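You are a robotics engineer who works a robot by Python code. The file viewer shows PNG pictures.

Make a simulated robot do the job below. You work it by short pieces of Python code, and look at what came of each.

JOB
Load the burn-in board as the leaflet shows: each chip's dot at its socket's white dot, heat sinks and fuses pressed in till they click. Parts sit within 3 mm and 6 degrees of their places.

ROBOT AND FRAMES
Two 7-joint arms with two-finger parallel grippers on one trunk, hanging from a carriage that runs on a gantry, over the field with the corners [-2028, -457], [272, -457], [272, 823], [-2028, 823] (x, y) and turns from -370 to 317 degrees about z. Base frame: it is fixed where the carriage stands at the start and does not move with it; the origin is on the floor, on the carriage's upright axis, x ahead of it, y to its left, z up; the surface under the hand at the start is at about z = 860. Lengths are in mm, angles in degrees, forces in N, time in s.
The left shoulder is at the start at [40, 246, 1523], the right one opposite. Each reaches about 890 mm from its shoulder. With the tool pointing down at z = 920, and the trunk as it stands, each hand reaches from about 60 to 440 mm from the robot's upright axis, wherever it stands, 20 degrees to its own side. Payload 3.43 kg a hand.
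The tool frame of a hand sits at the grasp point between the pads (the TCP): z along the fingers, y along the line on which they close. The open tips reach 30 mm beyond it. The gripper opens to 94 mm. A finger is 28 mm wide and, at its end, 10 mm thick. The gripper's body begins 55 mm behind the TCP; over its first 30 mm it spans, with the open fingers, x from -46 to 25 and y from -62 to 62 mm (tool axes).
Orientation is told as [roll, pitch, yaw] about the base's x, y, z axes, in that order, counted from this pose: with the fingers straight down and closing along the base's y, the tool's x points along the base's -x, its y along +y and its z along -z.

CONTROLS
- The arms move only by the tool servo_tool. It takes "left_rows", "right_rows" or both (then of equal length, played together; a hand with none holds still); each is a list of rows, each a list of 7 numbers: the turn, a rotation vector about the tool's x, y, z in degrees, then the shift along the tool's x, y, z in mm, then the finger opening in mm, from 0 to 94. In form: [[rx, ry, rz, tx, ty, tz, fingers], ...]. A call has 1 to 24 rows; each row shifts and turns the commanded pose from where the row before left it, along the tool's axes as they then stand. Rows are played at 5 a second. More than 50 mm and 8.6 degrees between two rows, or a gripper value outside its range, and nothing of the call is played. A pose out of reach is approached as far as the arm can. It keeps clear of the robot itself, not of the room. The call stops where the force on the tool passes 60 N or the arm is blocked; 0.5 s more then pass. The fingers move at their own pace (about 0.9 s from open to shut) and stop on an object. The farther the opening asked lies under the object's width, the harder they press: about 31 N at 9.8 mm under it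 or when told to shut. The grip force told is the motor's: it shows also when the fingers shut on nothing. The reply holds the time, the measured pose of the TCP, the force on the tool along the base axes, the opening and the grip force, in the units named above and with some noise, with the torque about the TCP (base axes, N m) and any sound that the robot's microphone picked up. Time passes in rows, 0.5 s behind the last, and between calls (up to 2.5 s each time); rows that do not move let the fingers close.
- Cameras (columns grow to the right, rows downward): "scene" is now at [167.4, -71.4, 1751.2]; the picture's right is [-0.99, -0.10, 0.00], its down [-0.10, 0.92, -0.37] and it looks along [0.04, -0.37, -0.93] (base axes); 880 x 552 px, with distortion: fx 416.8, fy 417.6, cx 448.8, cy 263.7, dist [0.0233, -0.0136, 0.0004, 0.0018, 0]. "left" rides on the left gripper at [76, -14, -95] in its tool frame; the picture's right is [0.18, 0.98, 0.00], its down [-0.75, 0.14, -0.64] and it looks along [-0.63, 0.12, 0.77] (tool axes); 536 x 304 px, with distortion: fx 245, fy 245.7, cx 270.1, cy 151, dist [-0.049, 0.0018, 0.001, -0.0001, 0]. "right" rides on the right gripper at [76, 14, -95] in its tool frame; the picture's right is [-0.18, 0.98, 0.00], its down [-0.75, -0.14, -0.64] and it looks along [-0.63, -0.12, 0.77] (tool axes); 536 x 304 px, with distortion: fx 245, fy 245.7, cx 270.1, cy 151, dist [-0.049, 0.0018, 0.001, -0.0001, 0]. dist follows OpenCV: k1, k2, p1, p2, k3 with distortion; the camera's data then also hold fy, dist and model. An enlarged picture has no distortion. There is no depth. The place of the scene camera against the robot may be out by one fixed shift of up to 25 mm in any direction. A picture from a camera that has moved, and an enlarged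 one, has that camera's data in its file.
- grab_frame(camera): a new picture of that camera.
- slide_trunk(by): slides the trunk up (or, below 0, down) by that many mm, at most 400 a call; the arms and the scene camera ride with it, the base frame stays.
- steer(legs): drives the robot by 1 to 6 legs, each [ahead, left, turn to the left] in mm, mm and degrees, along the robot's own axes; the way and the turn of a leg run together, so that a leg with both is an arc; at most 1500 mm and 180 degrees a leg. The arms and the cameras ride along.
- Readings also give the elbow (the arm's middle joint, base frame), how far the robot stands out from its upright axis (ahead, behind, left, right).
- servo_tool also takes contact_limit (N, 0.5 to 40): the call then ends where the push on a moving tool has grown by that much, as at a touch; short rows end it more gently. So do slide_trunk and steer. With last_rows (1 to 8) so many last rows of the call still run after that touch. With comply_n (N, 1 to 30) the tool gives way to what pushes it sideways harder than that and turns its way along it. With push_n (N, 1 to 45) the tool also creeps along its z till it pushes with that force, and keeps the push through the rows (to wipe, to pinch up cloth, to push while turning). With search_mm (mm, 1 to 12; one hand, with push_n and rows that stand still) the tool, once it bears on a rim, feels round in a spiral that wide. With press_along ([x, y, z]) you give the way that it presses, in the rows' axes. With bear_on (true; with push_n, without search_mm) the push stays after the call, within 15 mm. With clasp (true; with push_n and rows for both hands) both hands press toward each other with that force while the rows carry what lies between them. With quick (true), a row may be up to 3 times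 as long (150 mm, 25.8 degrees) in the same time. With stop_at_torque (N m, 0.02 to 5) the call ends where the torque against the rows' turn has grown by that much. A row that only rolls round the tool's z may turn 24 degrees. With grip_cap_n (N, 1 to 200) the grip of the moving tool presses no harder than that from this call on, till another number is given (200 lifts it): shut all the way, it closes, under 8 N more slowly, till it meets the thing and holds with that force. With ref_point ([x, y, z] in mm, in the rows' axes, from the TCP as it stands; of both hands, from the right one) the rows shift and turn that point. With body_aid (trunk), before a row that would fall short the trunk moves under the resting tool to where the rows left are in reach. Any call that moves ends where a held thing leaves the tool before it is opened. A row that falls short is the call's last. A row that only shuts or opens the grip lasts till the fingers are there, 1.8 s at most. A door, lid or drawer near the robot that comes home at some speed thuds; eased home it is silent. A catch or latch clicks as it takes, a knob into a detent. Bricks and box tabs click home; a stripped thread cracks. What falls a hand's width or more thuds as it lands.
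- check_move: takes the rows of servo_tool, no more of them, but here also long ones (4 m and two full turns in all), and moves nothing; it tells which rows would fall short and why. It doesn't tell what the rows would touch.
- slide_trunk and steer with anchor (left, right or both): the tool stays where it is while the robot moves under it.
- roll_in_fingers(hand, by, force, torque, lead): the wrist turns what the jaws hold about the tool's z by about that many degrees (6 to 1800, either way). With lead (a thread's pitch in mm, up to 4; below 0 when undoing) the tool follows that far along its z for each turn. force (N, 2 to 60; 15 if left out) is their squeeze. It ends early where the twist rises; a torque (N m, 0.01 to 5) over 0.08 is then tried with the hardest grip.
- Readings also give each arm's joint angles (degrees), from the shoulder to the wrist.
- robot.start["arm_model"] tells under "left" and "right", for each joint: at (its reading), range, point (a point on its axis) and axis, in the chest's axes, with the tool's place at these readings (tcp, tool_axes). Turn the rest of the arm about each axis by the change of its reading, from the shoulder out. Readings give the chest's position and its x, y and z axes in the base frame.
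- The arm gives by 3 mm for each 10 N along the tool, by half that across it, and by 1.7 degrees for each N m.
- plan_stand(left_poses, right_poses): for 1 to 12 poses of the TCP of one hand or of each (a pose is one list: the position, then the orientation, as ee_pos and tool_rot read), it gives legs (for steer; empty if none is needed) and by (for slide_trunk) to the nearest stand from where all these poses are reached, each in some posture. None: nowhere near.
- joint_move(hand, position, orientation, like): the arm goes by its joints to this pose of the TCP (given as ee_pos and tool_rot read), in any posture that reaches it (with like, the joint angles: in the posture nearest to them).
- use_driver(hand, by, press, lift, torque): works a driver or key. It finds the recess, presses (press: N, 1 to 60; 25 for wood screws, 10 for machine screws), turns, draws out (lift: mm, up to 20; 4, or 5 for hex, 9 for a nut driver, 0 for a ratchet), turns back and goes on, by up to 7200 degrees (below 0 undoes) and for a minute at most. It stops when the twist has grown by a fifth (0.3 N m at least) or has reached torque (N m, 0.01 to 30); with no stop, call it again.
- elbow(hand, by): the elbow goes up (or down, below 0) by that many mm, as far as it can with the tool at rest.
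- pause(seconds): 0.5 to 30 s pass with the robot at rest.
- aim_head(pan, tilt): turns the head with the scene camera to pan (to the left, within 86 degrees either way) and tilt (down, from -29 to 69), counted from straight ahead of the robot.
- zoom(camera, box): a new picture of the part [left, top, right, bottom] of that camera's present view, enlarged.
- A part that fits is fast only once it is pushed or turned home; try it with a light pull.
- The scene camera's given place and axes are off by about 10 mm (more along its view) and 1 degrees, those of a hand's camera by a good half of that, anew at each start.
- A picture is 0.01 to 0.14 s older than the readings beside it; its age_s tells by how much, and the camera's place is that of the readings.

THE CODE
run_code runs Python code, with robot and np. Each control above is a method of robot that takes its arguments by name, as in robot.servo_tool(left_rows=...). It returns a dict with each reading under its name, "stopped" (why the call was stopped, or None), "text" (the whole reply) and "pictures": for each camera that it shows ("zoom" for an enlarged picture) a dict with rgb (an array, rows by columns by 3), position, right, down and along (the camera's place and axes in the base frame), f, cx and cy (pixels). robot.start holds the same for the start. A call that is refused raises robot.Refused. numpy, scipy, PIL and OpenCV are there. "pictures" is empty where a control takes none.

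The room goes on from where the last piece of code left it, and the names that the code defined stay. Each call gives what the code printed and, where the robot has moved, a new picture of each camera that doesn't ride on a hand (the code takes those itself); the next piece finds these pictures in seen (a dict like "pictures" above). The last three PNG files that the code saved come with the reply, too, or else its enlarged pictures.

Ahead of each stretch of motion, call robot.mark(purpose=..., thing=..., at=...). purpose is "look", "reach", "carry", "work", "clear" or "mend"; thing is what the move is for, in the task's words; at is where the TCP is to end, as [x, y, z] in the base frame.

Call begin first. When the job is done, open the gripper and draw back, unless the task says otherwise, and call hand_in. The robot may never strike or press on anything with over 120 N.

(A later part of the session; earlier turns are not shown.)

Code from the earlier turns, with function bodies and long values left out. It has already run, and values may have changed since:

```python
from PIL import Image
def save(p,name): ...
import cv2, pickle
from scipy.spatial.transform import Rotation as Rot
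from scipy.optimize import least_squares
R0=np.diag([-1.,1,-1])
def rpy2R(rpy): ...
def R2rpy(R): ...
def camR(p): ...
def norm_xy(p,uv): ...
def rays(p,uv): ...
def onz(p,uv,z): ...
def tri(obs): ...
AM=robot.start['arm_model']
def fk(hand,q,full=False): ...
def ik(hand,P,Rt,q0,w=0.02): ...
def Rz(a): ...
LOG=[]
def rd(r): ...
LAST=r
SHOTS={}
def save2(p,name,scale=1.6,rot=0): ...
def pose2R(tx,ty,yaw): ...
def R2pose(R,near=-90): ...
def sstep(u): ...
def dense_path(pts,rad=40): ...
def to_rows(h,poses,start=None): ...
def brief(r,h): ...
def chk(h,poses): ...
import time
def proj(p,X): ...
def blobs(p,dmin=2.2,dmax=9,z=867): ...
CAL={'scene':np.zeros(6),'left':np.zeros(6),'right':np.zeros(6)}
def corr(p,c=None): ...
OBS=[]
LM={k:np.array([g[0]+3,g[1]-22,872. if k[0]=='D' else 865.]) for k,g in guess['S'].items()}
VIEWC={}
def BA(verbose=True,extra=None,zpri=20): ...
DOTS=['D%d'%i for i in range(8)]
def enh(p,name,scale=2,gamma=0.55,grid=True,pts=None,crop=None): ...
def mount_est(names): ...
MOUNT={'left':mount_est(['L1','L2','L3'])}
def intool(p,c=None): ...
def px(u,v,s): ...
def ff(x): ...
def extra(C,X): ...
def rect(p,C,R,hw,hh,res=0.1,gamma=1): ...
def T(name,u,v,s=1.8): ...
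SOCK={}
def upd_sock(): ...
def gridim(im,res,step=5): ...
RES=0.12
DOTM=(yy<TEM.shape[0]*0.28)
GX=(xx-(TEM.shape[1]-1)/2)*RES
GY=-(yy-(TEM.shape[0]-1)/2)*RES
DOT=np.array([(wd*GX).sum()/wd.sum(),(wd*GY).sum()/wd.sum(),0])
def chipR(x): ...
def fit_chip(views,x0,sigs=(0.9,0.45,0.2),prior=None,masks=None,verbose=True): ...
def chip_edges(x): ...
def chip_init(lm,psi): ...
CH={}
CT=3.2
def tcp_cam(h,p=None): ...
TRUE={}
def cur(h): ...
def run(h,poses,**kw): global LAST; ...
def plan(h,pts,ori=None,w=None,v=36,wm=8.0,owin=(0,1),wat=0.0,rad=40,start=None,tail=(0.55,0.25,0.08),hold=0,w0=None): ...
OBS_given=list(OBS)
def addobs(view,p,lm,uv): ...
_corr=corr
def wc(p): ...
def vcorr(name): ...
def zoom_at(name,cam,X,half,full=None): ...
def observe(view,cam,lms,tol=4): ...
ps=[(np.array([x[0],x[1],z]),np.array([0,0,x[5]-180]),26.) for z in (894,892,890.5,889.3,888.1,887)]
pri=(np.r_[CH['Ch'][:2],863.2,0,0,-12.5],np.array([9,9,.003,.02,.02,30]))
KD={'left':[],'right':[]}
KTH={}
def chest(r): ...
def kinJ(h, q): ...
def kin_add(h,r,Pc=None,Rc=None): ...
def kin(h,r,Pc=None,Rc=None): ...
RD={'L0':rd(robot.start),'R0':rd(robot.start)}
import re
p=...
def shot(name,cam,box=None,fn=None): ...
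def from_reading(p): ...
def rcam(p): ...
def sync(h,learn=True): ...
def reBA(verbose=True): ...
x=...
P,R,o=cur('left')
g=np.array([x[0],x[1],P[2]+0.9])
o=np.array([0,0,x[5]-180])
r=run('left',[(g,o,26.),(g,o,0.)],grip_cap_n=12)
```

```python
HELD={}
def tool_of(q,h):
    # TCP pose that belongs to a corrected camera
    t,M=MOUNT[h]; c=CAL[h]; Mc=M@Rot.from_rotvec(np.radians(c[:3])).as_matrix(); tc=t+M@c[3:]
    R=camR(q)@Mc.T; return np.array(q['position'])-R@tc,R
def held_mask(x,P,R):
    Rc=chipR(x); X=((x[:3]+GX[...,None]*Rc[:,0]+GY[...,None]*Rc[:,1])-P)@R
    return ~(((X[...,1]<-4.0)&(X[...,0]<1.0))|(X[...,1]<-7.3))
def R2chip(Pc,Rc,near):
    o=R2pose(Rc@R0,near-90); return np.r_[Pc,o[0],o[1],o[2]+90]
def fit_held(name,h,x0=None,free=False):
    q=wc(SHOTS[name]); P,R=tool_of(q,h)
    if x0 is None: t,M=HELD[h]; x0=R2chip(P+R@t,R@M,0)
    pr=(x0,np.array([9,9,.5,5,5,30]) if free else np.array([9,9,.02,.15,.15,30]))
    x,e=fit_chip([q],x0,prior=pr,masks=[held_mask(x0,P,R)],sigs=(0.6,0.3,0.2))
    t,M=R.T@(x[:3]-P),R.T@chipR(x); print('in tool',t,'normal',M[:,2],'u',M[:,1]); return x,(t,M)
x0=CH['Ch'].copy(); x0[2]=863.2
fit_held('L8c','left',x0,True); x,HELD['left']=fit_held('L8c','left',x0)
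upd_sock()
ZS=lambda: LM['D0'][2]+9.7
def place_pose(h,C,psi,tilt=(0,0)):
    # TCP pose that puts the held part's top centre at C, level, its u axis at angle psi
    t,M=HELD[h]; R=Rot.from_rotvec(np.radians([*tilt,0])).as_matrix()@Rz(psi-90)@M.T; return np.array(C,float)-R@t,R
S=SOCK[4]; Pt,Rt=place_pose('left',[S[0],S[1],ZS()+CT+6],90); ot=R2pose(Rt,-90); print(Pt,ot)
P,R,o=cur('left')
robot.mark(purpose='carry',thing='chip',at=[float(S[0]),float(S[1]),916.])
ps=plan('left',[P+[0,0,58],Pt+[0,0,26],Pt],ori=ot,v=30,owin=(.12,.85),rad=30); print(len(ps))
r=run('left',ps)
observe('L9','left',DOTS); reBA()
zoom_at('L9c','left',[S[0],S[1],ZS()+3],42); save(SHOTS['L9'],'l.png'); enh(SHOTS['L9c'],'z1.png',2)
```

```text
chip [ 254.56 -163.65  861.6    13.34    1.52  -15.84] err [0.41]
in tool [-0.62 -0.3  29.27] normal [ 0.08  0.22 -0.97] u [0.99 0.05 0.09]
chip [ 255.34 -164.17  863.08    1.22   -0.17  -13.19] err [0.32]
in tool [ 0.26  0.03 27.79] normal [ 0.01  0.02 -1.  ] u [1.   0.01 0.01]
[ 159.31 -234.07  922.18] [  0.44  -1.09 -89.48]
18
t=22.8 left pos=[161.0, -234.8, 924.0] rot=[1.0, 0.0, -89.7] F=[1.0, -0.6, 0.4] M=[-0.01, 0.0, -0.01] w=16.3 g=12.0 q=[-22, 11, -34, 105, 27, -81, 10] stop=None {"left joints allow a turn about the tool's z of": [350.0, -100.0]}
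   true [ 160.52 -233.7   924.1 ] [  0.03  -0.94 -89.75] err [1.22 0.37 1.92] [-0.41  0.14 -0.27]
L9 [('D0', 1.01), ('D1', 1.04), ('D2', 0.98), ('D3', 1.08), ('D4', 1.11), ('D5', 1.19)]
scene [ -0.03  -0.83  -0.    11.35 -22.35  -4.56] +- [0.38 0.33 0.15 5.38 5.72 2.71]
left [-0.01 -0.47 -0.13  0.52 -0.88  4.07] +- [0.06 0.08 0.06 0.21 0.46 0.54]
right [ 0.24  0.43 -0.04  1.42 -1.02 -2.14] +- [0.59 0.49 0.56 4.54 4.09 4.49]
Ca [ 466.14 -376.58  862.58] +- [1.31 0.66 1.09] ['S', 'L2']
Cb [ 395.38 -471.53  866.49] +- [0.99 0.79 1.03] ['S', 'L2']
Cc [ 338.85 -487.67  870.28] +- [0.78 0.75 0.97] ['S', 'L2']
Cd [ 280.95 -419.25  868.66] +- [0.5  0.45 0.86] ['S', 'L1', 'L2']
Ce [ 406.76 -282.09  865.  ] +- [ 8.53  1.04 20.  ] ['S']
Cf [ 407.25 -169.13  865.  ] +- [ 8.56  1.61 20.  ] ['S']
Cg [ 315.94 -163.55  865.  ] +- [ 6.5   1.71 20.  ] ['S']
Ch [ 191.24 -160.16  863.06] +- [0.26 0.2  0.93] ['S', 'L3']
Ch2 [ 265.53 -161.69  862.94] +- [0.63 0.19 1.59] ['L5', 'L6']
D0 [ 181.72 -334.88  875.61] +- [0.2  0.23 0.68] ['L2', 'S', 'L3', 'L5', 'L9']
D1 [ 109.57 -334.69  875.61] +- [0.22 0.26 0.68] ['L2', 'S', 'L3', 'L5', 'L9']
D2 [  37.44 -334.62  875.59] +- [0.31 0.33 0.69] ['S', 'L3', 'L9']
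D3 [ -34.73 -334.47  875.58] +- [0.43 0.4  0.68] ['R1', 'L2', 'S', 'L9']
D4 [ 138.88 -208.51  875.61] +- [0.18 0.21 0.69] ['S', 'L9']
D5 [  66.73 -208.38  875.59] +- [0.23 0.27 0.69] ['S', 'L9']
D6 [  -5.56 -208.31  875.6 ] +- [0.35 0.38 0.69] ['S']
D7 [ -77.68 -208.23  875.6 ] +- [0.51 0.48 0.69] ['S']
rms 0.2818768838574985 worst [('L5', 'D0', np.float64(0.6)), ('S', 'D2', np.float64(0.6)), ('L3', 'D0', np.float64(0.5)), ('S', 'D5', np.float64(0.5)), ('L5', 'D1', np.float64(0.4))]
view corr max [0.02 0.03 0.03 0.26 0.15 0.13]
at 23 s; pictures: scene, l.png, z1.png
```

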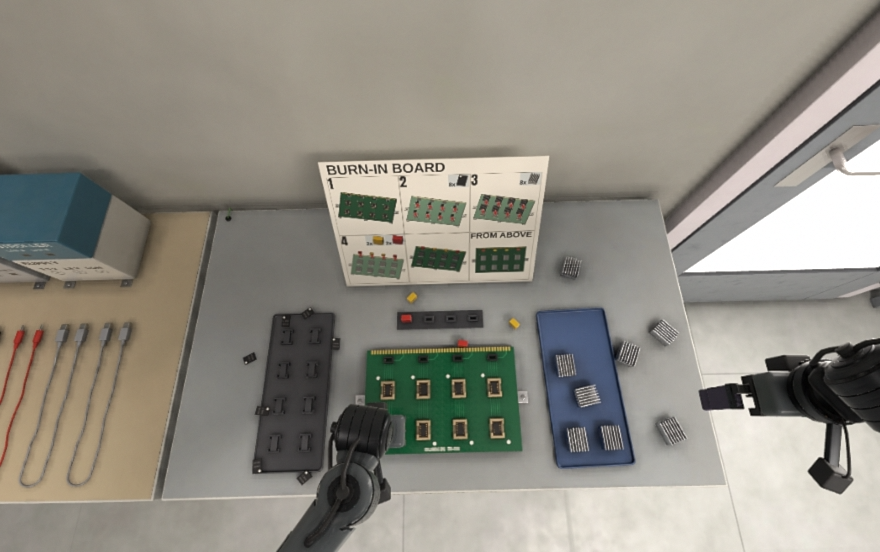

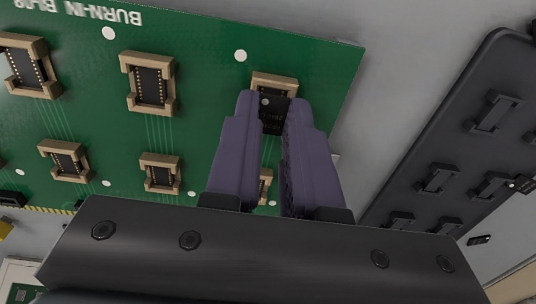

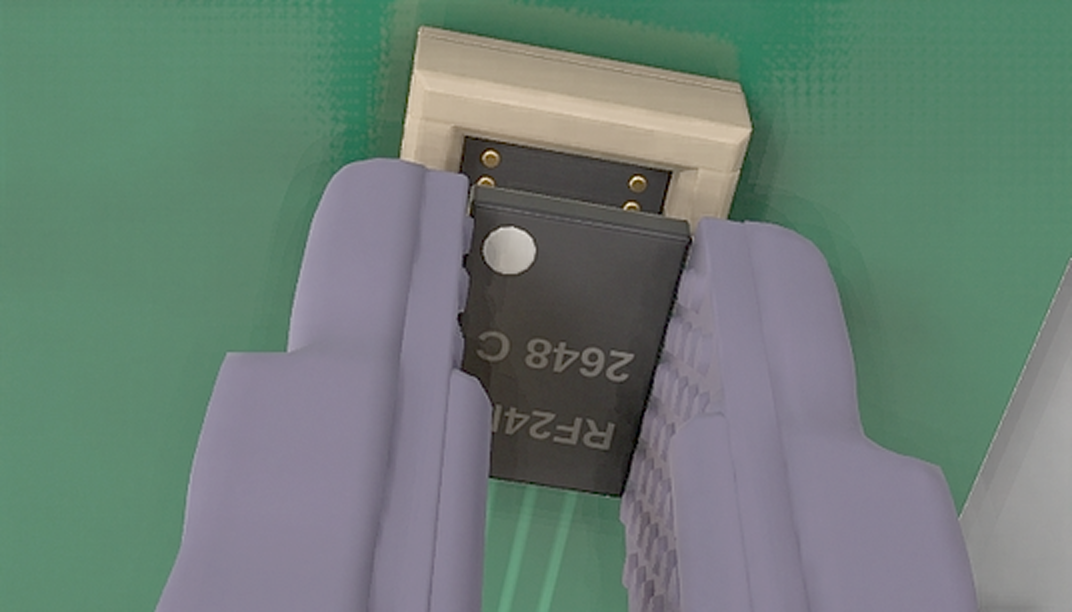

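```python
from scipy.ndimage import map_coordinates
def prep(p,X):
    g=cv2.GaussianBlur(p['rgb'].astype(np.float32).mean(2),(0,0),0.6); s=p['f']/((np.array(X)-p['position'])@p['along'])
    k=int(5.2*s)|1; bg=cv2.morphologyEx(cv2.GaussianBlur(g,(0,0),max(0.8,0.12*s)),cv2.MORPH_OPEN,cv2.getStructuringElement(cv2.MORPH_ELLIPSE,(k,k)))
    bg=cv2.GaussianBlur(bg,(0,0),max(0.8,0.1*s))
    return np.clip(((g+3)/(bg+3)-1.2)/0.7,0,1).astype(np.float32)
def samp(g,v,x):
    R=chipR(x); P=(x[:3]+GX[...,None]*R[:,0]+GY[...,None]*R[:,1]).reshape(-1,3); uv=proj(v,P)
    return map_coordinates(g,[uv[:,1],uv[:,0]],order=1,mode='nearest').reshape(GX.shape).astype(np.float32)
_v=vcorr('L3_Ch'); _z=863.2
_c=onz(_v,[px(*a,1.8) for a in [(443,182),(667,232),(591,544),(385,500)]],_z); print(np.linalg.norm(_c-np.roll(_c,1,0),axis=1))
_u=(_c[0]+_c[1]-_c[2]-_c[3]); _x=np.r_[_c.mean(0),0,0,np.degrees(np.arctan2(_u[1],_u[0]))]
TEM2=samp(prep(_v,_x[:3]),_v,_x); INNER=np.float32((np.abs(GX)<7.45)&(np.abs(GY)<11.3))
TB2=[TEM2*DOTM,TEM2*~DOTM,np.ones_like(TEM2)]
def fit_chip(views,x0,sigs=(0.9,0.45,0.2),prior=None,masks=None,verbose=True):
    x=np.array(x0,float); G=[prep(v,x[:3]) for v in views]
    Ms=[INNER if masks is None or masks[i] is None else np.float32(masks[i])*INNER for i in range(len(views))]
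    W=[10 if v['cam']!='scene' else 6 for v in views]
    for sg in sigs:
        k=sg/RES; bl=lambda a: cv2.GaussianBlur(np.float32(a),(0,0),k); st=2 if sg<0.4 else 3
        Qs=[np.linalg.qr(np.array([bl(b*m)[::st,::st].ravel() for b in TB2]).T.astype(float))[0] for m in Ms]
        def f(d):
            y=x+d; out=[]
            for v,g,Q,m,w in zip(views,G,Qs,Ms,W):
                a=bl(samp(g,v,y)*m)[::st,::st].ravel().astype(float); out.append((a-Q@(Q.T@a))/(np.linalg.norm(a)+1e-6)*w)
            if prior is not None: out.append((y-prior[0])/prior[1]*0.1)
            return np.concatenate(out)
        def jac(d):
            h=np.array([.03,.03,.1,.3,.3,.15]); return np.array([(f(d+np.eye(6)[i]*h[i])-f(d-np.eye(6)[i]*h[i]))/(2*h[i]) for i in range(6)]).T
        s=least_squares(f,np.zeros(6),jac=jac,x_scale=[1,1,2,6,6,5],max_nfev=15); x=x+s.x
    n=len(Qs[0]); e=[np.linalg.norm(s.fun[i*n:(i+1)*n])/w for i,w in enumerate(W)]
    if verbose: print('chip',x,'err',np.round(e,2))
    return x,e
for n in ('L5c','L6c','L7c'): fit_chip([wc(SHOTS[n])],CH['Ch'])
def flatM(sign): return np.array([[0,sign,0],[sign,0,0],[0,0,-1.]])   # chip axes in the tool frame; u along sign * tool x
print(HELD['left'][1], np.linalg.det(flatM(1)))
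HELD['left']=(np.array([0.26,0,27.75]),flatM(1))
fit_held('L8c','left',None,True); fit_held('L9c','left',None,True); x,hd=fit_held('L9c','left',None)
upd_sock()
def sock_edges(i):
    S=SOCK[i]; z=ZS(); sq=lambda a,b,zz: np.array([[S[0]+sx*a,S[1]+sy*b,zz] for sx,sy in((1,1),(1,-1),(-1,-1),(-1,1),(1,1))])
    return [sq(10,13.95,z),sq(13.65,17.6,z-0.9)]+[[[S[0]+sx*6.2,S[1]+k*2.42,z-4.4]] for sx in(-1,1) for k in(-4,-3,3,4)]
q=vcorr('L9c'); P,R=tool_of(q,'left'); print(P,R2pose(R),cur('left')[0],SOCK[4],ZS())
enh(q,'z1.png',2,pts=sock_edges(4)+chip_edges(R2chip(P+R@hd[0],R@hd[1],90)))
```

```text
[24.27 16.68 24.42 16.7 ]
chip [ 255.81 -165.07  863.4    -0.11   -0.05  -12.59] err [0.02]
chip [ 255.72 -164.39  862.83   -0.      0.01  -12.52] err [0.07]
chip [ 255.35 -164.92  862.95   -0.01    0.02  -12.57] err [0.07]
[[-0.01  1.    0.01]
 [ 1.    0.01  0.02]
 [ 0.02  0.01 -1.  ]] 1.0
chip [ 255.69 -164.36  862.85    0.37    0.15  -12.75] err [0.09]
in tool [ 0.61  0.06 28.07] normal [ 0.01  0.   -1.  ] u [1.   0.   0.01]
chip [ 161.01 -233.06  896.03   -0.5    -0.92   90.19] err [0.13]
in tool [ 0.62  0.03 28.08] normal [ 0.01  0.   -1.  ] u [1.   0.   0.01]
chip [ 160.97 -232.86  896.36   -0.11   -0.93   90.16] err [0.13]
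in tool [ 0.82 -0.01 27.75] normal [ 0.  0. -1.] u [1. 0. 0.]
[ 160.36 -233.51  924.1 ] [  0.05  -0.92 -89.75] [ 160.52 -233.7   924.1 ] [ 160.3  -233.59  885.4 ] 885.3061943954414
at 23 s; pictures: z1.png
```

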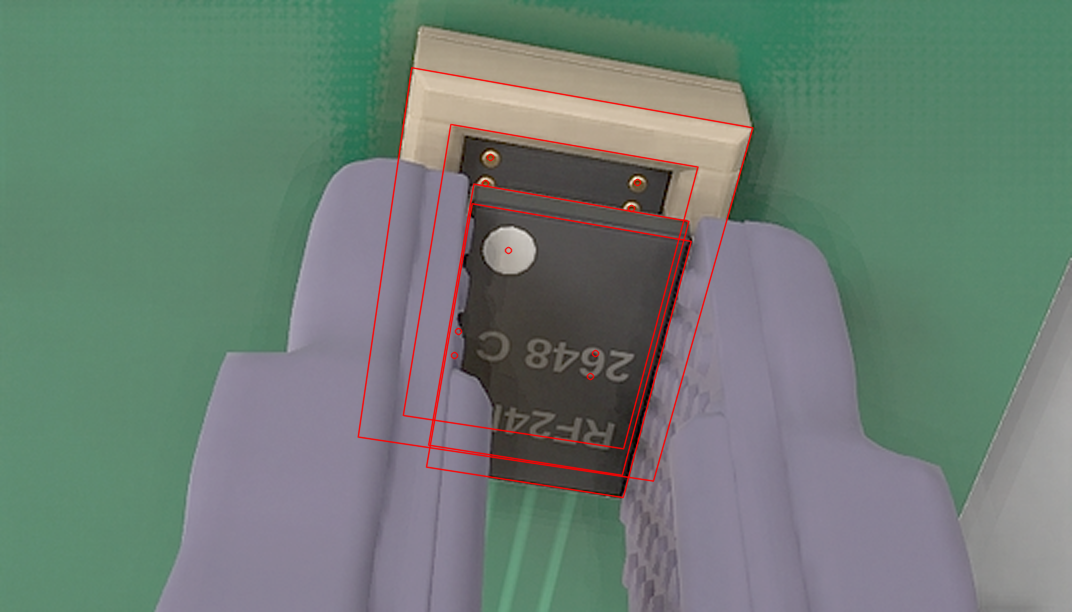

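```python
HELD['left']=(np.array([0.62,0.02,28.08]),flatM(1))
NV=[10]
def newview(h):
    NV[0]+=1; return h[0].upper()+str(NV[0])
def loc(h,lms=None,tol=4,quiet=False):
    # locate the hand against the board's dots; returns the view's name
    v=newview(h); full=wc(shot(v,h)); ob=[]
    for lm in (lms or DOTS):
        uv=proj(full,LM[lm])[0]
        if uv[1]>196+ (uv[0]-90)*0.11: continue
        p=zoom_at(v+'_'+lm,h,LM[lm],28,full)
        if p is None: continue
        q=wc(p); bs=[(np.linalg.norm(X-LM[lm]),c) for c,d,X in blobs(q,z=LM[lm][2]) if d>4.5]
        if bs and min(b[0] for b in bs)<tol:
            c=min(bs,key=lambda b:b[0])[1]; addobs(v,p,lm,c); ob.append(OBS[-1])
    if ob:
        def f(x):
            c=CAL[h]+x; Y=np.array([(LM[o[2]]-o[4])@o[5] for o in ob])-c[3:]; Y=Rot.from_rotvec(np.radians(c[:3])).inv().apply(Y)
            return np.r_[((Y[:,:2]/Y[:,2:]-[o[3] for o in ob])/0.0005).ravel(),x/[.06,.06,.06,.4,.4,.4]]
        s=least_squares(f,np.zeros(6),loss='soft_l1',f_scale=2); VIEWC[v]=s.x
        P,R=tool_of(vcorr(v),h)
        if not quiet: print(v,[o[2] for o in ob],'res',np.abs(s.fun[:-6]).max().round(1),'shift',P-TRUE[h][0],'->',P)
        TRUE[h]=(P,R)
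    else: print(v,'no dots')
    return v
def chip_offset(h,i):
    P,R=TRUE[h]; t,M=HELD[h]; x=R2chip(P+R@t,R@M,90 if i>3 else -90)
    d=np.r_[x[:2]-SOCK[i][:2],x[2]-CT-ZS(),x[3:5],x[5]-(90 if i>3 else -90)]; print('offset to socket',i,d); return d
TRUE['left']=tool_of(vcorr('L9'),'left')
S=SOCK[4]; Pt,Rt=place_pose('left',[S[0],S[1],ZS()+CT],90); ot=R2pose(Rt,-90); print(Pt,ot)
ps=[(Pt+[0,0,dz],ot,0.) for dz in (4.5,2,0.5,-0.6,-1.5)]
r=run('left',ps,contact_limit=3)
v=loc('left'); chip_offset('left',4)
zoom_at(v+'c','left',[S[0],S[1],ZS()],42); x,hd=fit_held(v+'c','left',None,True)
enh(vcorr(v+'c'),'z1.png',2,pts=sock_edges(4)[:2])
```

```text
[ 160.28 -234.21  916.59] [  0.   0. -90.]
t=24.3 left pos=[157.8, -234.6, 915.5] rot=[0.1, 0.1, -89.7] F=[0.0, -1.0, -0.1] M=[-0.01, 0.01, 0.0] w=16.3 g=11.6 q=[-22, 8, -31, 104, 25, -79, 9] stop=stopped in row 5 (left hand): the force on the tool changed by as much as was asked; the commanded pose now lies on the row's line, as far along as the tool got {"left joints allow a turn about the tool's z of": [350.0, -90.0], 'stopped in row 5 (left hand)': "the force on the tool changed by as much as was asked; the commanded pose now lies on the row's line, as far along as the tool got"}
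   true [ 158.83 -234.48  916.3 ] [  0.11  -0.08 -89.69] err [-1.45 -0.27  1.21] [ 0.11 -0.08  0.31]
L11 ['D0', 'D1', 'D2', 'D3', 'D4', 'D5'] res 0.4 shift [0.42 0.58 0.05] -> [ 159.25 -233.9   916.35]
offset to socket 4 [-0.99  0.36 -0.23  0.1  -0.1   0.3 ]
chip [ 158.89 -233.82  888.19   -0.44    0.17   90.19] err [0.14]
in tool [ 0.6   0.03 28.11] normal [ 0.01  0.   -1.  ] u [1.   0.   0.01]
at 24 s; pictures: scene, z1.png
```

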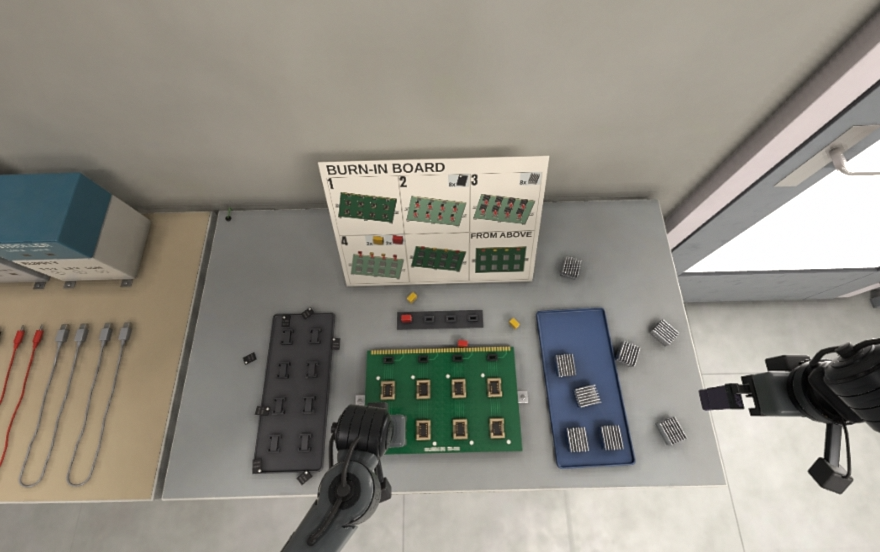

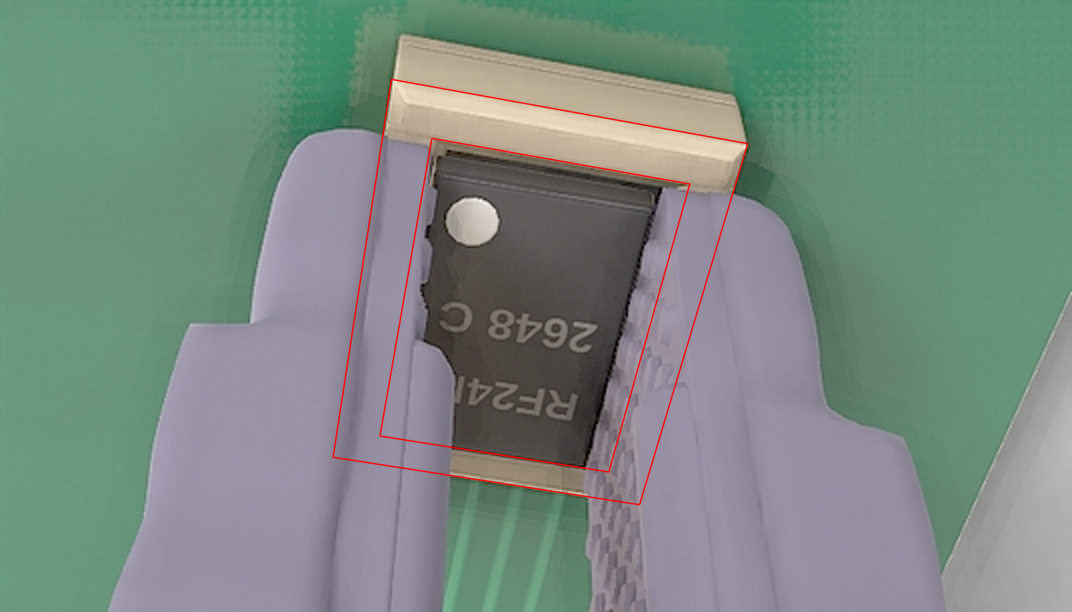

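```python
P,R,o=cur('left')
r=run('left',[(P+[0.8,-0.3,0],np.array([0,0,-90.]),0.)])
v=loc('left'); chip_offset('left',4)
zoom_at(v+'c','left',[S[0],S[1],ZS()],42)
enh(vcorr(v+'c'),'z1.png',2,pts=sock_edges(4)[:2])
```

```text
t=24.8 left pos=[160.9, -234.0, 918.5] rot=[0.1, 0.1, -90.2] F=[0.1, 0.0, -0.2] M=[-0.04, 0.02, 0.01] w=16.3 g=12.2 q=[-23, 9, -31, 104, 25, -79, 8] stop=None {"left joints allow a turn about the tool's z of": [350.0, -90.0]}
   true [ 159.99 -234.24  917.3 ] [  0.13  -0.09 -90.21] err [-0.06 -0.04  0.94] [ 0.13 -0.09 -0.21]
L12 ['D0', 'D1', 'D2', 'D3', 'D4', 'D5'] res 0.3 shift [0.61 0.19 0.14] -> [ 160.6  -234.04  917.43]
offset to socket 4 [ 0.38  0.21  0.85  0.08 -0.11 -0.19]
at 25 s; pictures: scene, z1.png
```

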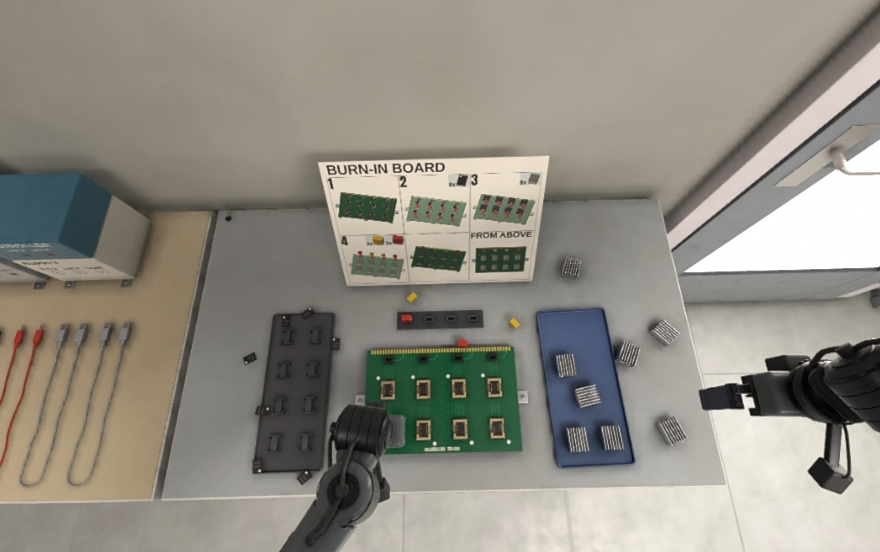

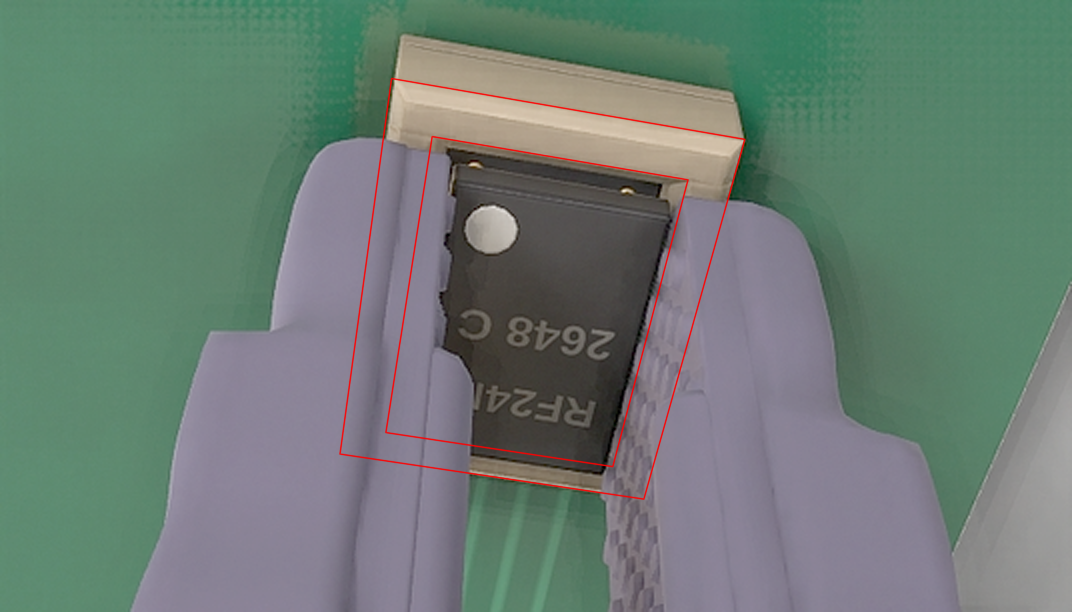

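```python
robot.mark(purpose='clear',thing='chip',at=[float(a) for a in cur('left')[0]])
def grip(h,w,**kw):
    P,R,o=cur(h); return run(h,[(P,o,float(w))],**kw)
def check_seat(h,i):
    v=loc(h); S=SOCK[i]; zoom_at(v+'c',h,[S[0],S[1],ZS()],42); q=vcorr(v+'c'); psi=90 if i>3 else -90
    x0=np.array([S[0],S[1],ZS()-1.2,0,0,psi]); x,e=fit_chip([q],x0,masks=[held_mask(x0,*TRUE[h])])
    print('seat',i,x-x0); return enh(q,None,2,pts=sock_edges(i)[:1]+chip_edges(x)[:1])
r=grip('left',26)
Image.fromarray(check_seat('left',4)).save('z1.png')
```

```text
t=25.5 left pos=[160.6, -233.9, 918.5] rot=[0.0, 0.1, -90.2] F=[0.7, 0.4, 0.3] M=[0.0, 0.0, 0.04] w=26.2 g=0.1 q=[-23, 9, -31, 104, 25, -79, 8] stop=None {'left_mean force': [-0.21, 0.15, 0.22], 'right_mean force': [0.12, 0.08, 0.12], "left joints allow a turn about the tool's z of": [350.0, -90.0]}
   true [ 159.87 -234.21  917.29] [  0.13  -0.05 -90.21] err [-0.73 -0.17 -0.15] [ 0.04  0.06 -0.01]
L13 ['D0', 'D2', 'D3', 'D4', 'D5'] res 0.4 shift [0.49 0.24 0.09] -> [ 160.35 -233.97  917.38]
chip [ 160.29 -233.29  884.64    0.04    0.05   90.49] err [0.06]
seat 4 [-0.    0.3   0.53  0.04  0.05  0.49]
at 26 s; pictures: scene, z1.png
```

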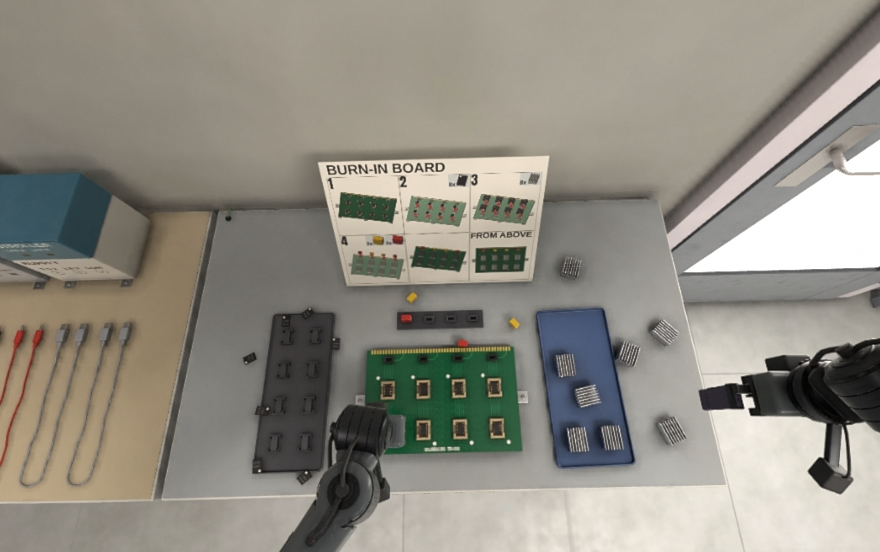

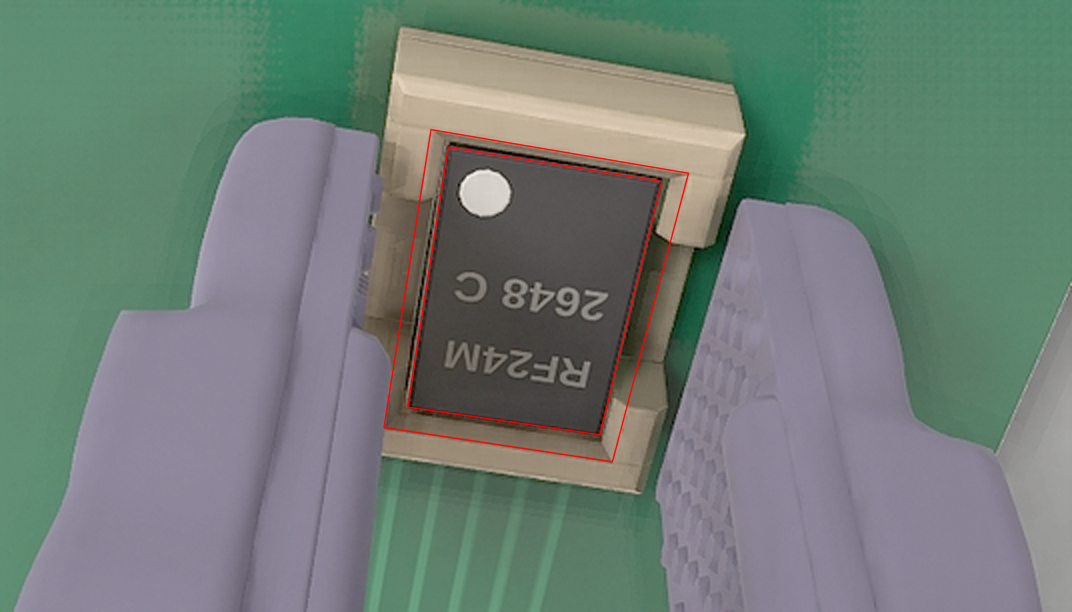

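```python
for k in ('Ca','Cb','Cc','Cd','Ce','Cf','Cg'): zoom_at('S5'+k,'scene',CH[k][:3],40)
for lm,vs in (('Ca',['S5Ca','L2_e']),('Cb',['S5Cb','L2_d']),('Cc',['S5Cc','L2_d']),('Cd',['S5Cd','L2_d','L1_a'])):
    CH[lm],_=fit_chip([vcorr(v) for v in vs],CH[lm])
zoom_at('L13e','left',CH['Ce'][:3],26)
for lm in ('Ce','Cf','Cg'):
    x0=CH[lm].copy()
    if lm=='Ce': x0[3:5]=[0,20]
    CH[lm],_=fit_chip([vcorr('S5'+lm)],x0,prior=(x0,np.array([9,9,.3,30,30,30])))
ims=[enh(vcorr('S5'+k),None,1,pts=chip_edges(CH[k])[:2]) for k in ('Ce','Cf','Cg')]
def crop(im,p,X,s=1,h=150):
    u,v=np.int32(proj(p,X)[0]*s); im=np.pad(im,((h,h),(h,h),(0,0))); return im[v:v+2*h,u:u+2*h]
Image.fromarray(np.hstack([crop(im,vcorr('S5'+k),CH[k][:3]) for im,k in zip(ims,('Ce','Cf','Cg'))])).resize((1350,450)).save('z1.png')
enh(vcorr('L13e'),'z2.png',2,pts=chip_edges(CH['Ce']))
```

```text
chip [ 460.59 -385.13  862.21    0.22   -0.55   26.66] err [0.37 0.23]
chip [ 390.63 -462.7   866.15   -0.43   -0.36  -90.87] err [0.34 0.32]
chip [ 343.35 -478.61  869.74   -0.34   -0.3  -144.25] err [0.36 0.31]
chip [ 276.59 -410.34  866.07   -0.98  -29.54  -90.31] err [0.33 0.22 0.22]
chip [ 412.8  -276.4   869.08   11.38   20.27  181.03] err [0.72]
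chip [ 411.34 -177.55  870.05   -0.25   -1.28   97.23] err [0.18]
chip [ 318.21 -155.1   867.95  -18.92   -0.69 -142.68] err [0.19]
Traceback (most recent call last):
  File "code37", line 14, in <module>
    enh(vcorr('L13e'),'z2.png',2,pts=chip_edges(CH['Ce']))
        ~~~~~^^^^^^^^
  File "code29", line 11, in vcorr
    p=rcam(SHOTS[name]); v=name.split('_')[0]
           ~~~~~^^^^^^
KeyError: 'L13e'
at 26 s; pictures: z1.png
```

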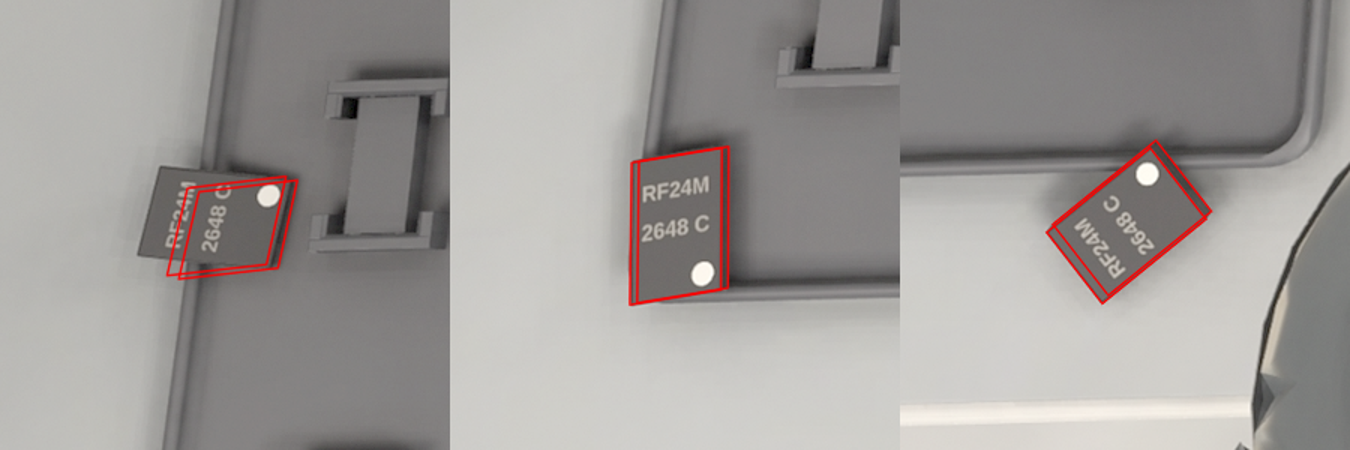

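```python
q=vcorr('S5Ce'); d=[b for b in blobs(q,z=869)]; print(d)
best=None
for ty in (-20,0,15):
    x0=np.r_[0,0,0,0,ty,172.]; x0[:3]=d[0][2]-chipR(x0)@DOT
    x,e=fit_chip([q],x0,prior=(x0,np.array([9,9,.3,30,30,30])))
    if best is None or e[0]<best[1]: best=(x,e[0])
CH['Ce']=best[0]
def chip_grasp(x,sign,depth=28.0,du=0):
    # TCP pose on chip x; u along sign * tool x; depth = chip top below the TCP
    Rc=chipR(x); R=Rc@flatM(sign).T; return x[:3]+du*Rc[:,1]-R[:,2]*depth,R
Pg,Rg=chip_grasp(CH['Cf'],1); og=R2pose(Rg,-90); og[:2]=0; print(Pg,og)
P,R,o=cur('left')
robot.mark(purpose='reach',thing='chip',at=[float(a) for a in Pg])
pre=Pg+[0,0,30]
ps=plan('left',[P+[0,0,32],pre+[0,0,22],pre],ori=og,v=42,owin=(.1,.9),rad=40); print(len(ps))
r=run('left',ps)
def look_chip(h,k,others=(),scene=True):
    v=newview(h); shot(v,h); zoom_at(v+'c',h,CH[k][:3],36); q=vcorr(v+'c'); old=CH[k].copy()
    x,e=fit_chip([q],old,masks=[None]); print('moved by',x-old)
    return v,x,e
v,x,e=look_chip('left','Cf'); enh(vcorr(v+'c'),'z1.png',2,pts=chip_edges(x)); save(SHOTS[v],'l.png')
```

```text
[(array([466.67, 251.99]), np.float64(4.324827140520923), array([ 405.2 , -281.81,  869.  ]))]
chip [ 413.96 -277.91  872.25   -0.22  -14.88  173.13] err [0.17]
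chip [ 415.35 -278.05  869.05   -0.26  -16.3   173.18] err [0.17]
chip [ 413.73 -277.63  866.56    3.77   20.99  174.27] err [0.72]
[ 410.71 -177.43  898.04] [  0.     0.   -82.77]
10
t=28.9 left pos=[410.7, -179.3, 927.0] rot=[-0.1, 0.1, -82.7] F=[-0.6, -0.5, 0.1] M=[0.0, -0.02, -0.07] w=26.2 g=0.1 q=[-30, -7, 36, 109, -51, -74, 24] stop=None {"left joints allow a turn about the tool's z of": [280.0, -30.0]}
   true [ 409.83 -179.32  926.57] [  0.11   0.15 -82.71] err [-0.89 -1.89 -1.47] [0.11 0.15 0.06]
chip [ 409.67 -178.16  870.94   -0.09    0.06   97.56] err [0.08]
moved by [-1.67 -0.61  0.9   0.16  1.34  0.33]
at 29 s; pictures: scene, z1.png, l.png
```

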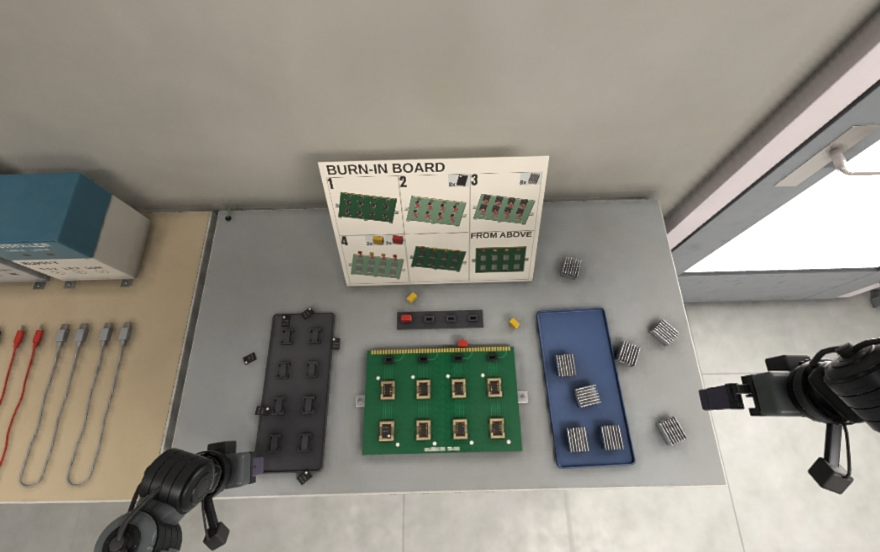

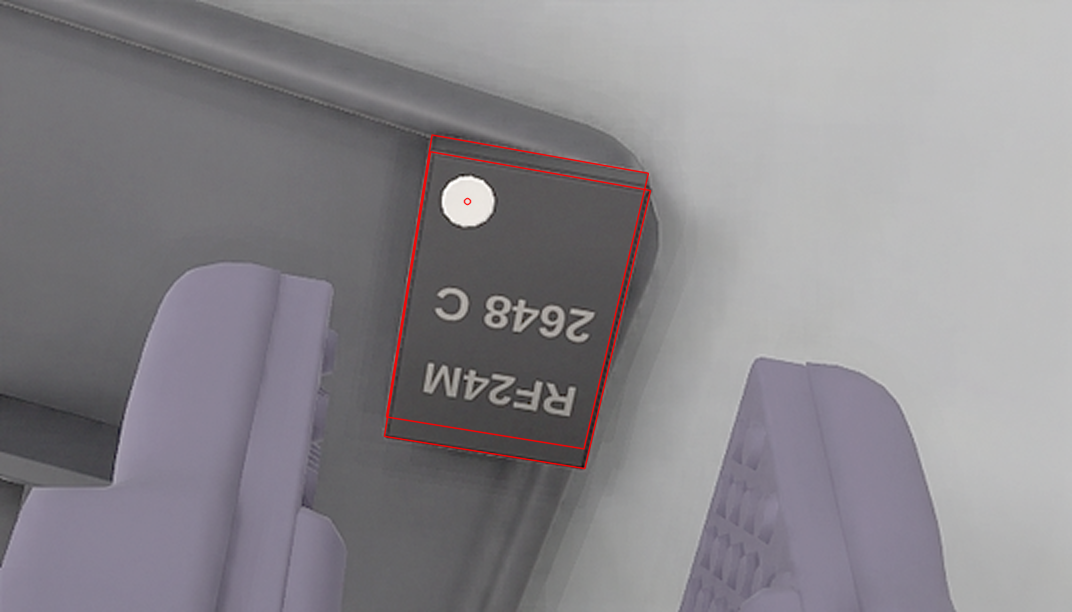

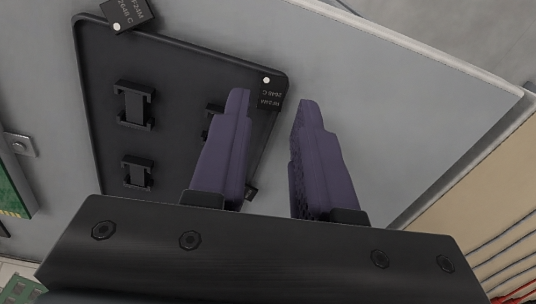

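```python
CH['Cf']=x
zoom_at(v+'g','left',CH['Cg'][:3],30); VG=v+'g'
def descend(h,Pg,og,steps,w,lim=3,**kw):
    R=pose2R(*og); P0,R0_,o0=cur(h); d0=(Pg-P0)@R[:,2]; ps=[]
    for s in steps:
        if s<d0-1 or s==steps[-1]:
            f=sstep(np.clip((d0-s)/max(d0*0.6,1e-3),0,1)); lat=(P0-(Pg-R[:,2]*d0))*(1-f)
            ps.append((Pg-R[:,2]*s+lat,o0+(np.array(og)-o0)*f,float(w)))
    return run(h,ps,**(dict(contact_limit=lim) if lim else {}),**kw)
def chip_in_tool(h,x0,name=None):
    v=newview(h); shot(v,h); zoom_at(v+'c',h,x0[:3],36); x,hd=fit_held(v+'c',h,x0,True)
    if name: enh(wc(SHOTS[v+'c']),name,2,pts=chip_edges(x))
    return x,hd
Pg,Rg=chip_grasp(x,1); og=R2pose(Rg,-90); og[:2]=0
r=descend('left',Pg,og,(22,17,12,8,4.5,2,0.6,0),26)
x,hd=chip_in_tool('left',x,'z1.png')
```

```text
t=30.8 left pos=[411.5, -177.9, 898.8] rot=[-0.2, -0.1, -82.5] F=[0.3, 0.3, 0.1] M=[0.01, 0.02, 0.0] w=26.2 g=0.0 q=[-32, -2, 30, 104, -42, -69, 23] stop=None {"left joints allow a turn about the tool's z of": [280.0, -40.0]}
   true [ 410.18 -178.08  899.07] [ -0.16   0.21 -82.46] err [0.48 0.04 0.13] [-0.16  0.21 -0.02]
chip [ 410.16 -177.57  871.04    0.14    0.23   97.46] err [0.05]
in tool [ 0.57  0.16 28.02] normal [-0.01 -0.   -1.  ] u [ 1.    0.   -0.01]
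at 31 s; pictures: scene, z1.png
```

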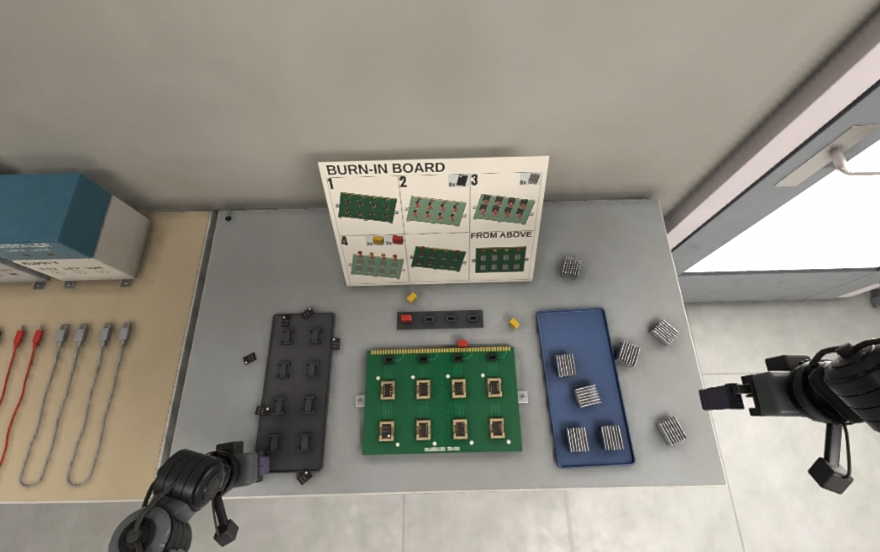

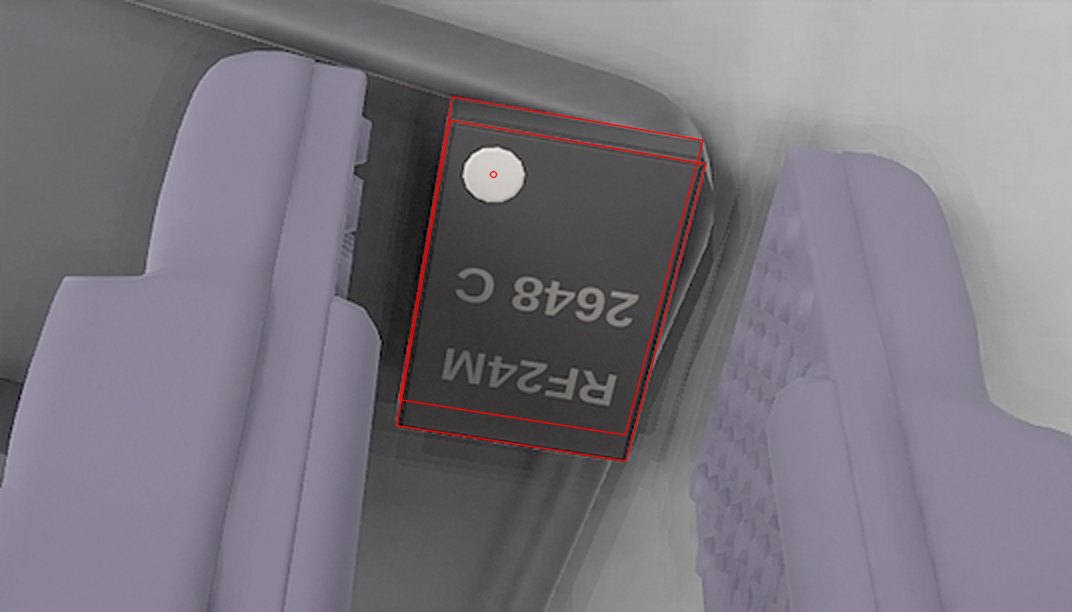

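```python
def close_chip(h,x):
    r=grip(h,0,grip_cap_n=12); x,hd=chip_in_tool(h,x,'z1.png'); HELD[h]=hd
    ok=15<r[h+'_width']<17.6; print('held' if ok else 'NOT HELD'); return ok
def carry_chip(h,i,hover=5,lift=45,near=-90):
    S=SOCK[i]; psi=90 if i>3 else -90
    Pt,Rt=place_pose(h,[S[0],S[1],ZS()+CT+hover],psi); ot=R2pose(Rt,near); P,R,o=cur(h)
    robot.mark(purpose='carry',thing='chip',at=[float(S[0]),float(S[1]),916.5])
    up=P-R[:,2]*lift; up[2]=max(up[2],Pt[2]+26)
    ps=plan(h,[up,Pt+[0,0,26],Pt],ori=ot,v=40,owin=(.12,.85),rad=32); r=run(h,ps)
    v=loc(h); zoom_at(v+'c',h,[S[0],S[1],ZS()+3],42); old=HELD[h]; x,hd=fit_held(v+'c',h,None,True)
    if np.linalg.norm(hd[0]-old[0])>1: print('CHIP SHIFTED IN HAND')
    HELD[h]=hd; d=chip_offset(h,i); enh(vcorr(v+'c'),'z2.png',2,pts=sock_edges(i)[:2]); return d
def lower_chip(h,i,dz=0.0,near=-90):
    S=SOCK[i]; psi=90 if i>3 else -90
    Pt,Rt=place_pose(h,[S[0],S[1],ZS()+CT+dz],psi); ot=R2pose(Rt,near); P,R,o=cur(h); g=P[2]-Pt[2]
    ps=[(Pt+[0,0,g*f],ot,0.) for f in ((0.55,0.2,0.05,0) if g>2 else (0,))]
    r=run(h,ps,**(dict(contact_limit=3) if g>2 else {})); v=loc(h); d=chip_offset(h,i)
    zoom_at(v+'c',h,[S[0],S[1],ZS()],42); enh(vcorr(v+'c'),'z3.png',2,pts=sock_edges(i)[:2]); return d
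if close_chip('left',x):
    d=carry_chip('left',5)
    d=lower_chip('left',5)
```

```text
t=32.0 left pos=[411.5, -178.0, 898.8] rot=[-0.2, -0.1, -82.5] F=[0.5, -0.3, -0.6] M=[0.02, 0.01, 0.01] w=16.3 g=12.1 q=[-32, -2, 30, 104, -42, -69, 23] stop=None {'left_mean force': [0.01, -0.11, 0.04], 'right_mean force': [0.09, -0.03, -0.12], "left joints allow a turn about the tool's z of": [280.0, -40.0]}
   true [ 410.1  -178.88  899.22] [ -0.19   0.21 -82.46] err [-0.09 -0.79  0.16] [-0.03  0.   -0.  ]
chip [ 409.96 -178.6   870.61   -0.16    0.02   97.55] err [0.17]
in tool [ 0.37  0.02 28.61] normal [-0. -0. -1.] u [ 1. -0. -0.]
held
t=35.0 left pos=[88.4, -233.0, 921.5] rot=[-0.2, 0.0, -90.0] F=[0.2, 0.3, 0.0] M=[-0.05, 0.01, -0.01] w=16.3 g=12.0 q=[-12, 13, -42, 100, -11, -82, 56] stop=None {"left joints allow a turn about the tool's z of": [360.0, -190.0]}
   true [  88.35 -232.21  921.46] [  0.01   0.16 -90.02] err [ 0.13  1.6  -0.66] [ 0.01 -0.03 -0.01]
L17 ['D1', 'D2', 'D3', 'D4', 'D5', 'D6'] res 0.5 shift [-0.28  0.29  0.06] -> [  88.07 -231.92  921.52]
chip [  88.26 -231.77  893.02    0.05    0.16   89.93] err [0.13]
in tool [ 0.44 -0.   28.43] normal [-0. -0. -1.] u [ 1.  0. -0.]
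offset to socket 5 [-0.17  1.95  4.58  0.04  0.16 -0.06]
t=36.1 left pos=[88.7, -234.4, 915.6] rot=[-0.1, 0.0, -90.0] F=[-1.4, 0.3, -0.2] M=[0.01, 0.03, -0.01] w=16.3 g=12.3 q=[-12, 13, -42, 99, -11, -81, 56] stop=None {"left joints allow a turn about the tool's z of": [360.0, -180.0]}
   true [  88.82 -233.67  915.69] [  0.02   0.11 -89.97] err [ 0.66  0.18 -1.25] [ 0.06  0.1  -0.03]
L18 ['D1', 'D2', 'D3', 'D4', 'D5', 'D6'] res 0.4 shift [-0.59  0.1   0.41] -> [  88.23 -233.57  916.1 ]
offset to socket 5 [ 0.02  0.31 -0.84  0.05  0.11 -0.06]
at 36 s; pictures: scene, z1.png, z2.png, z3.png
```

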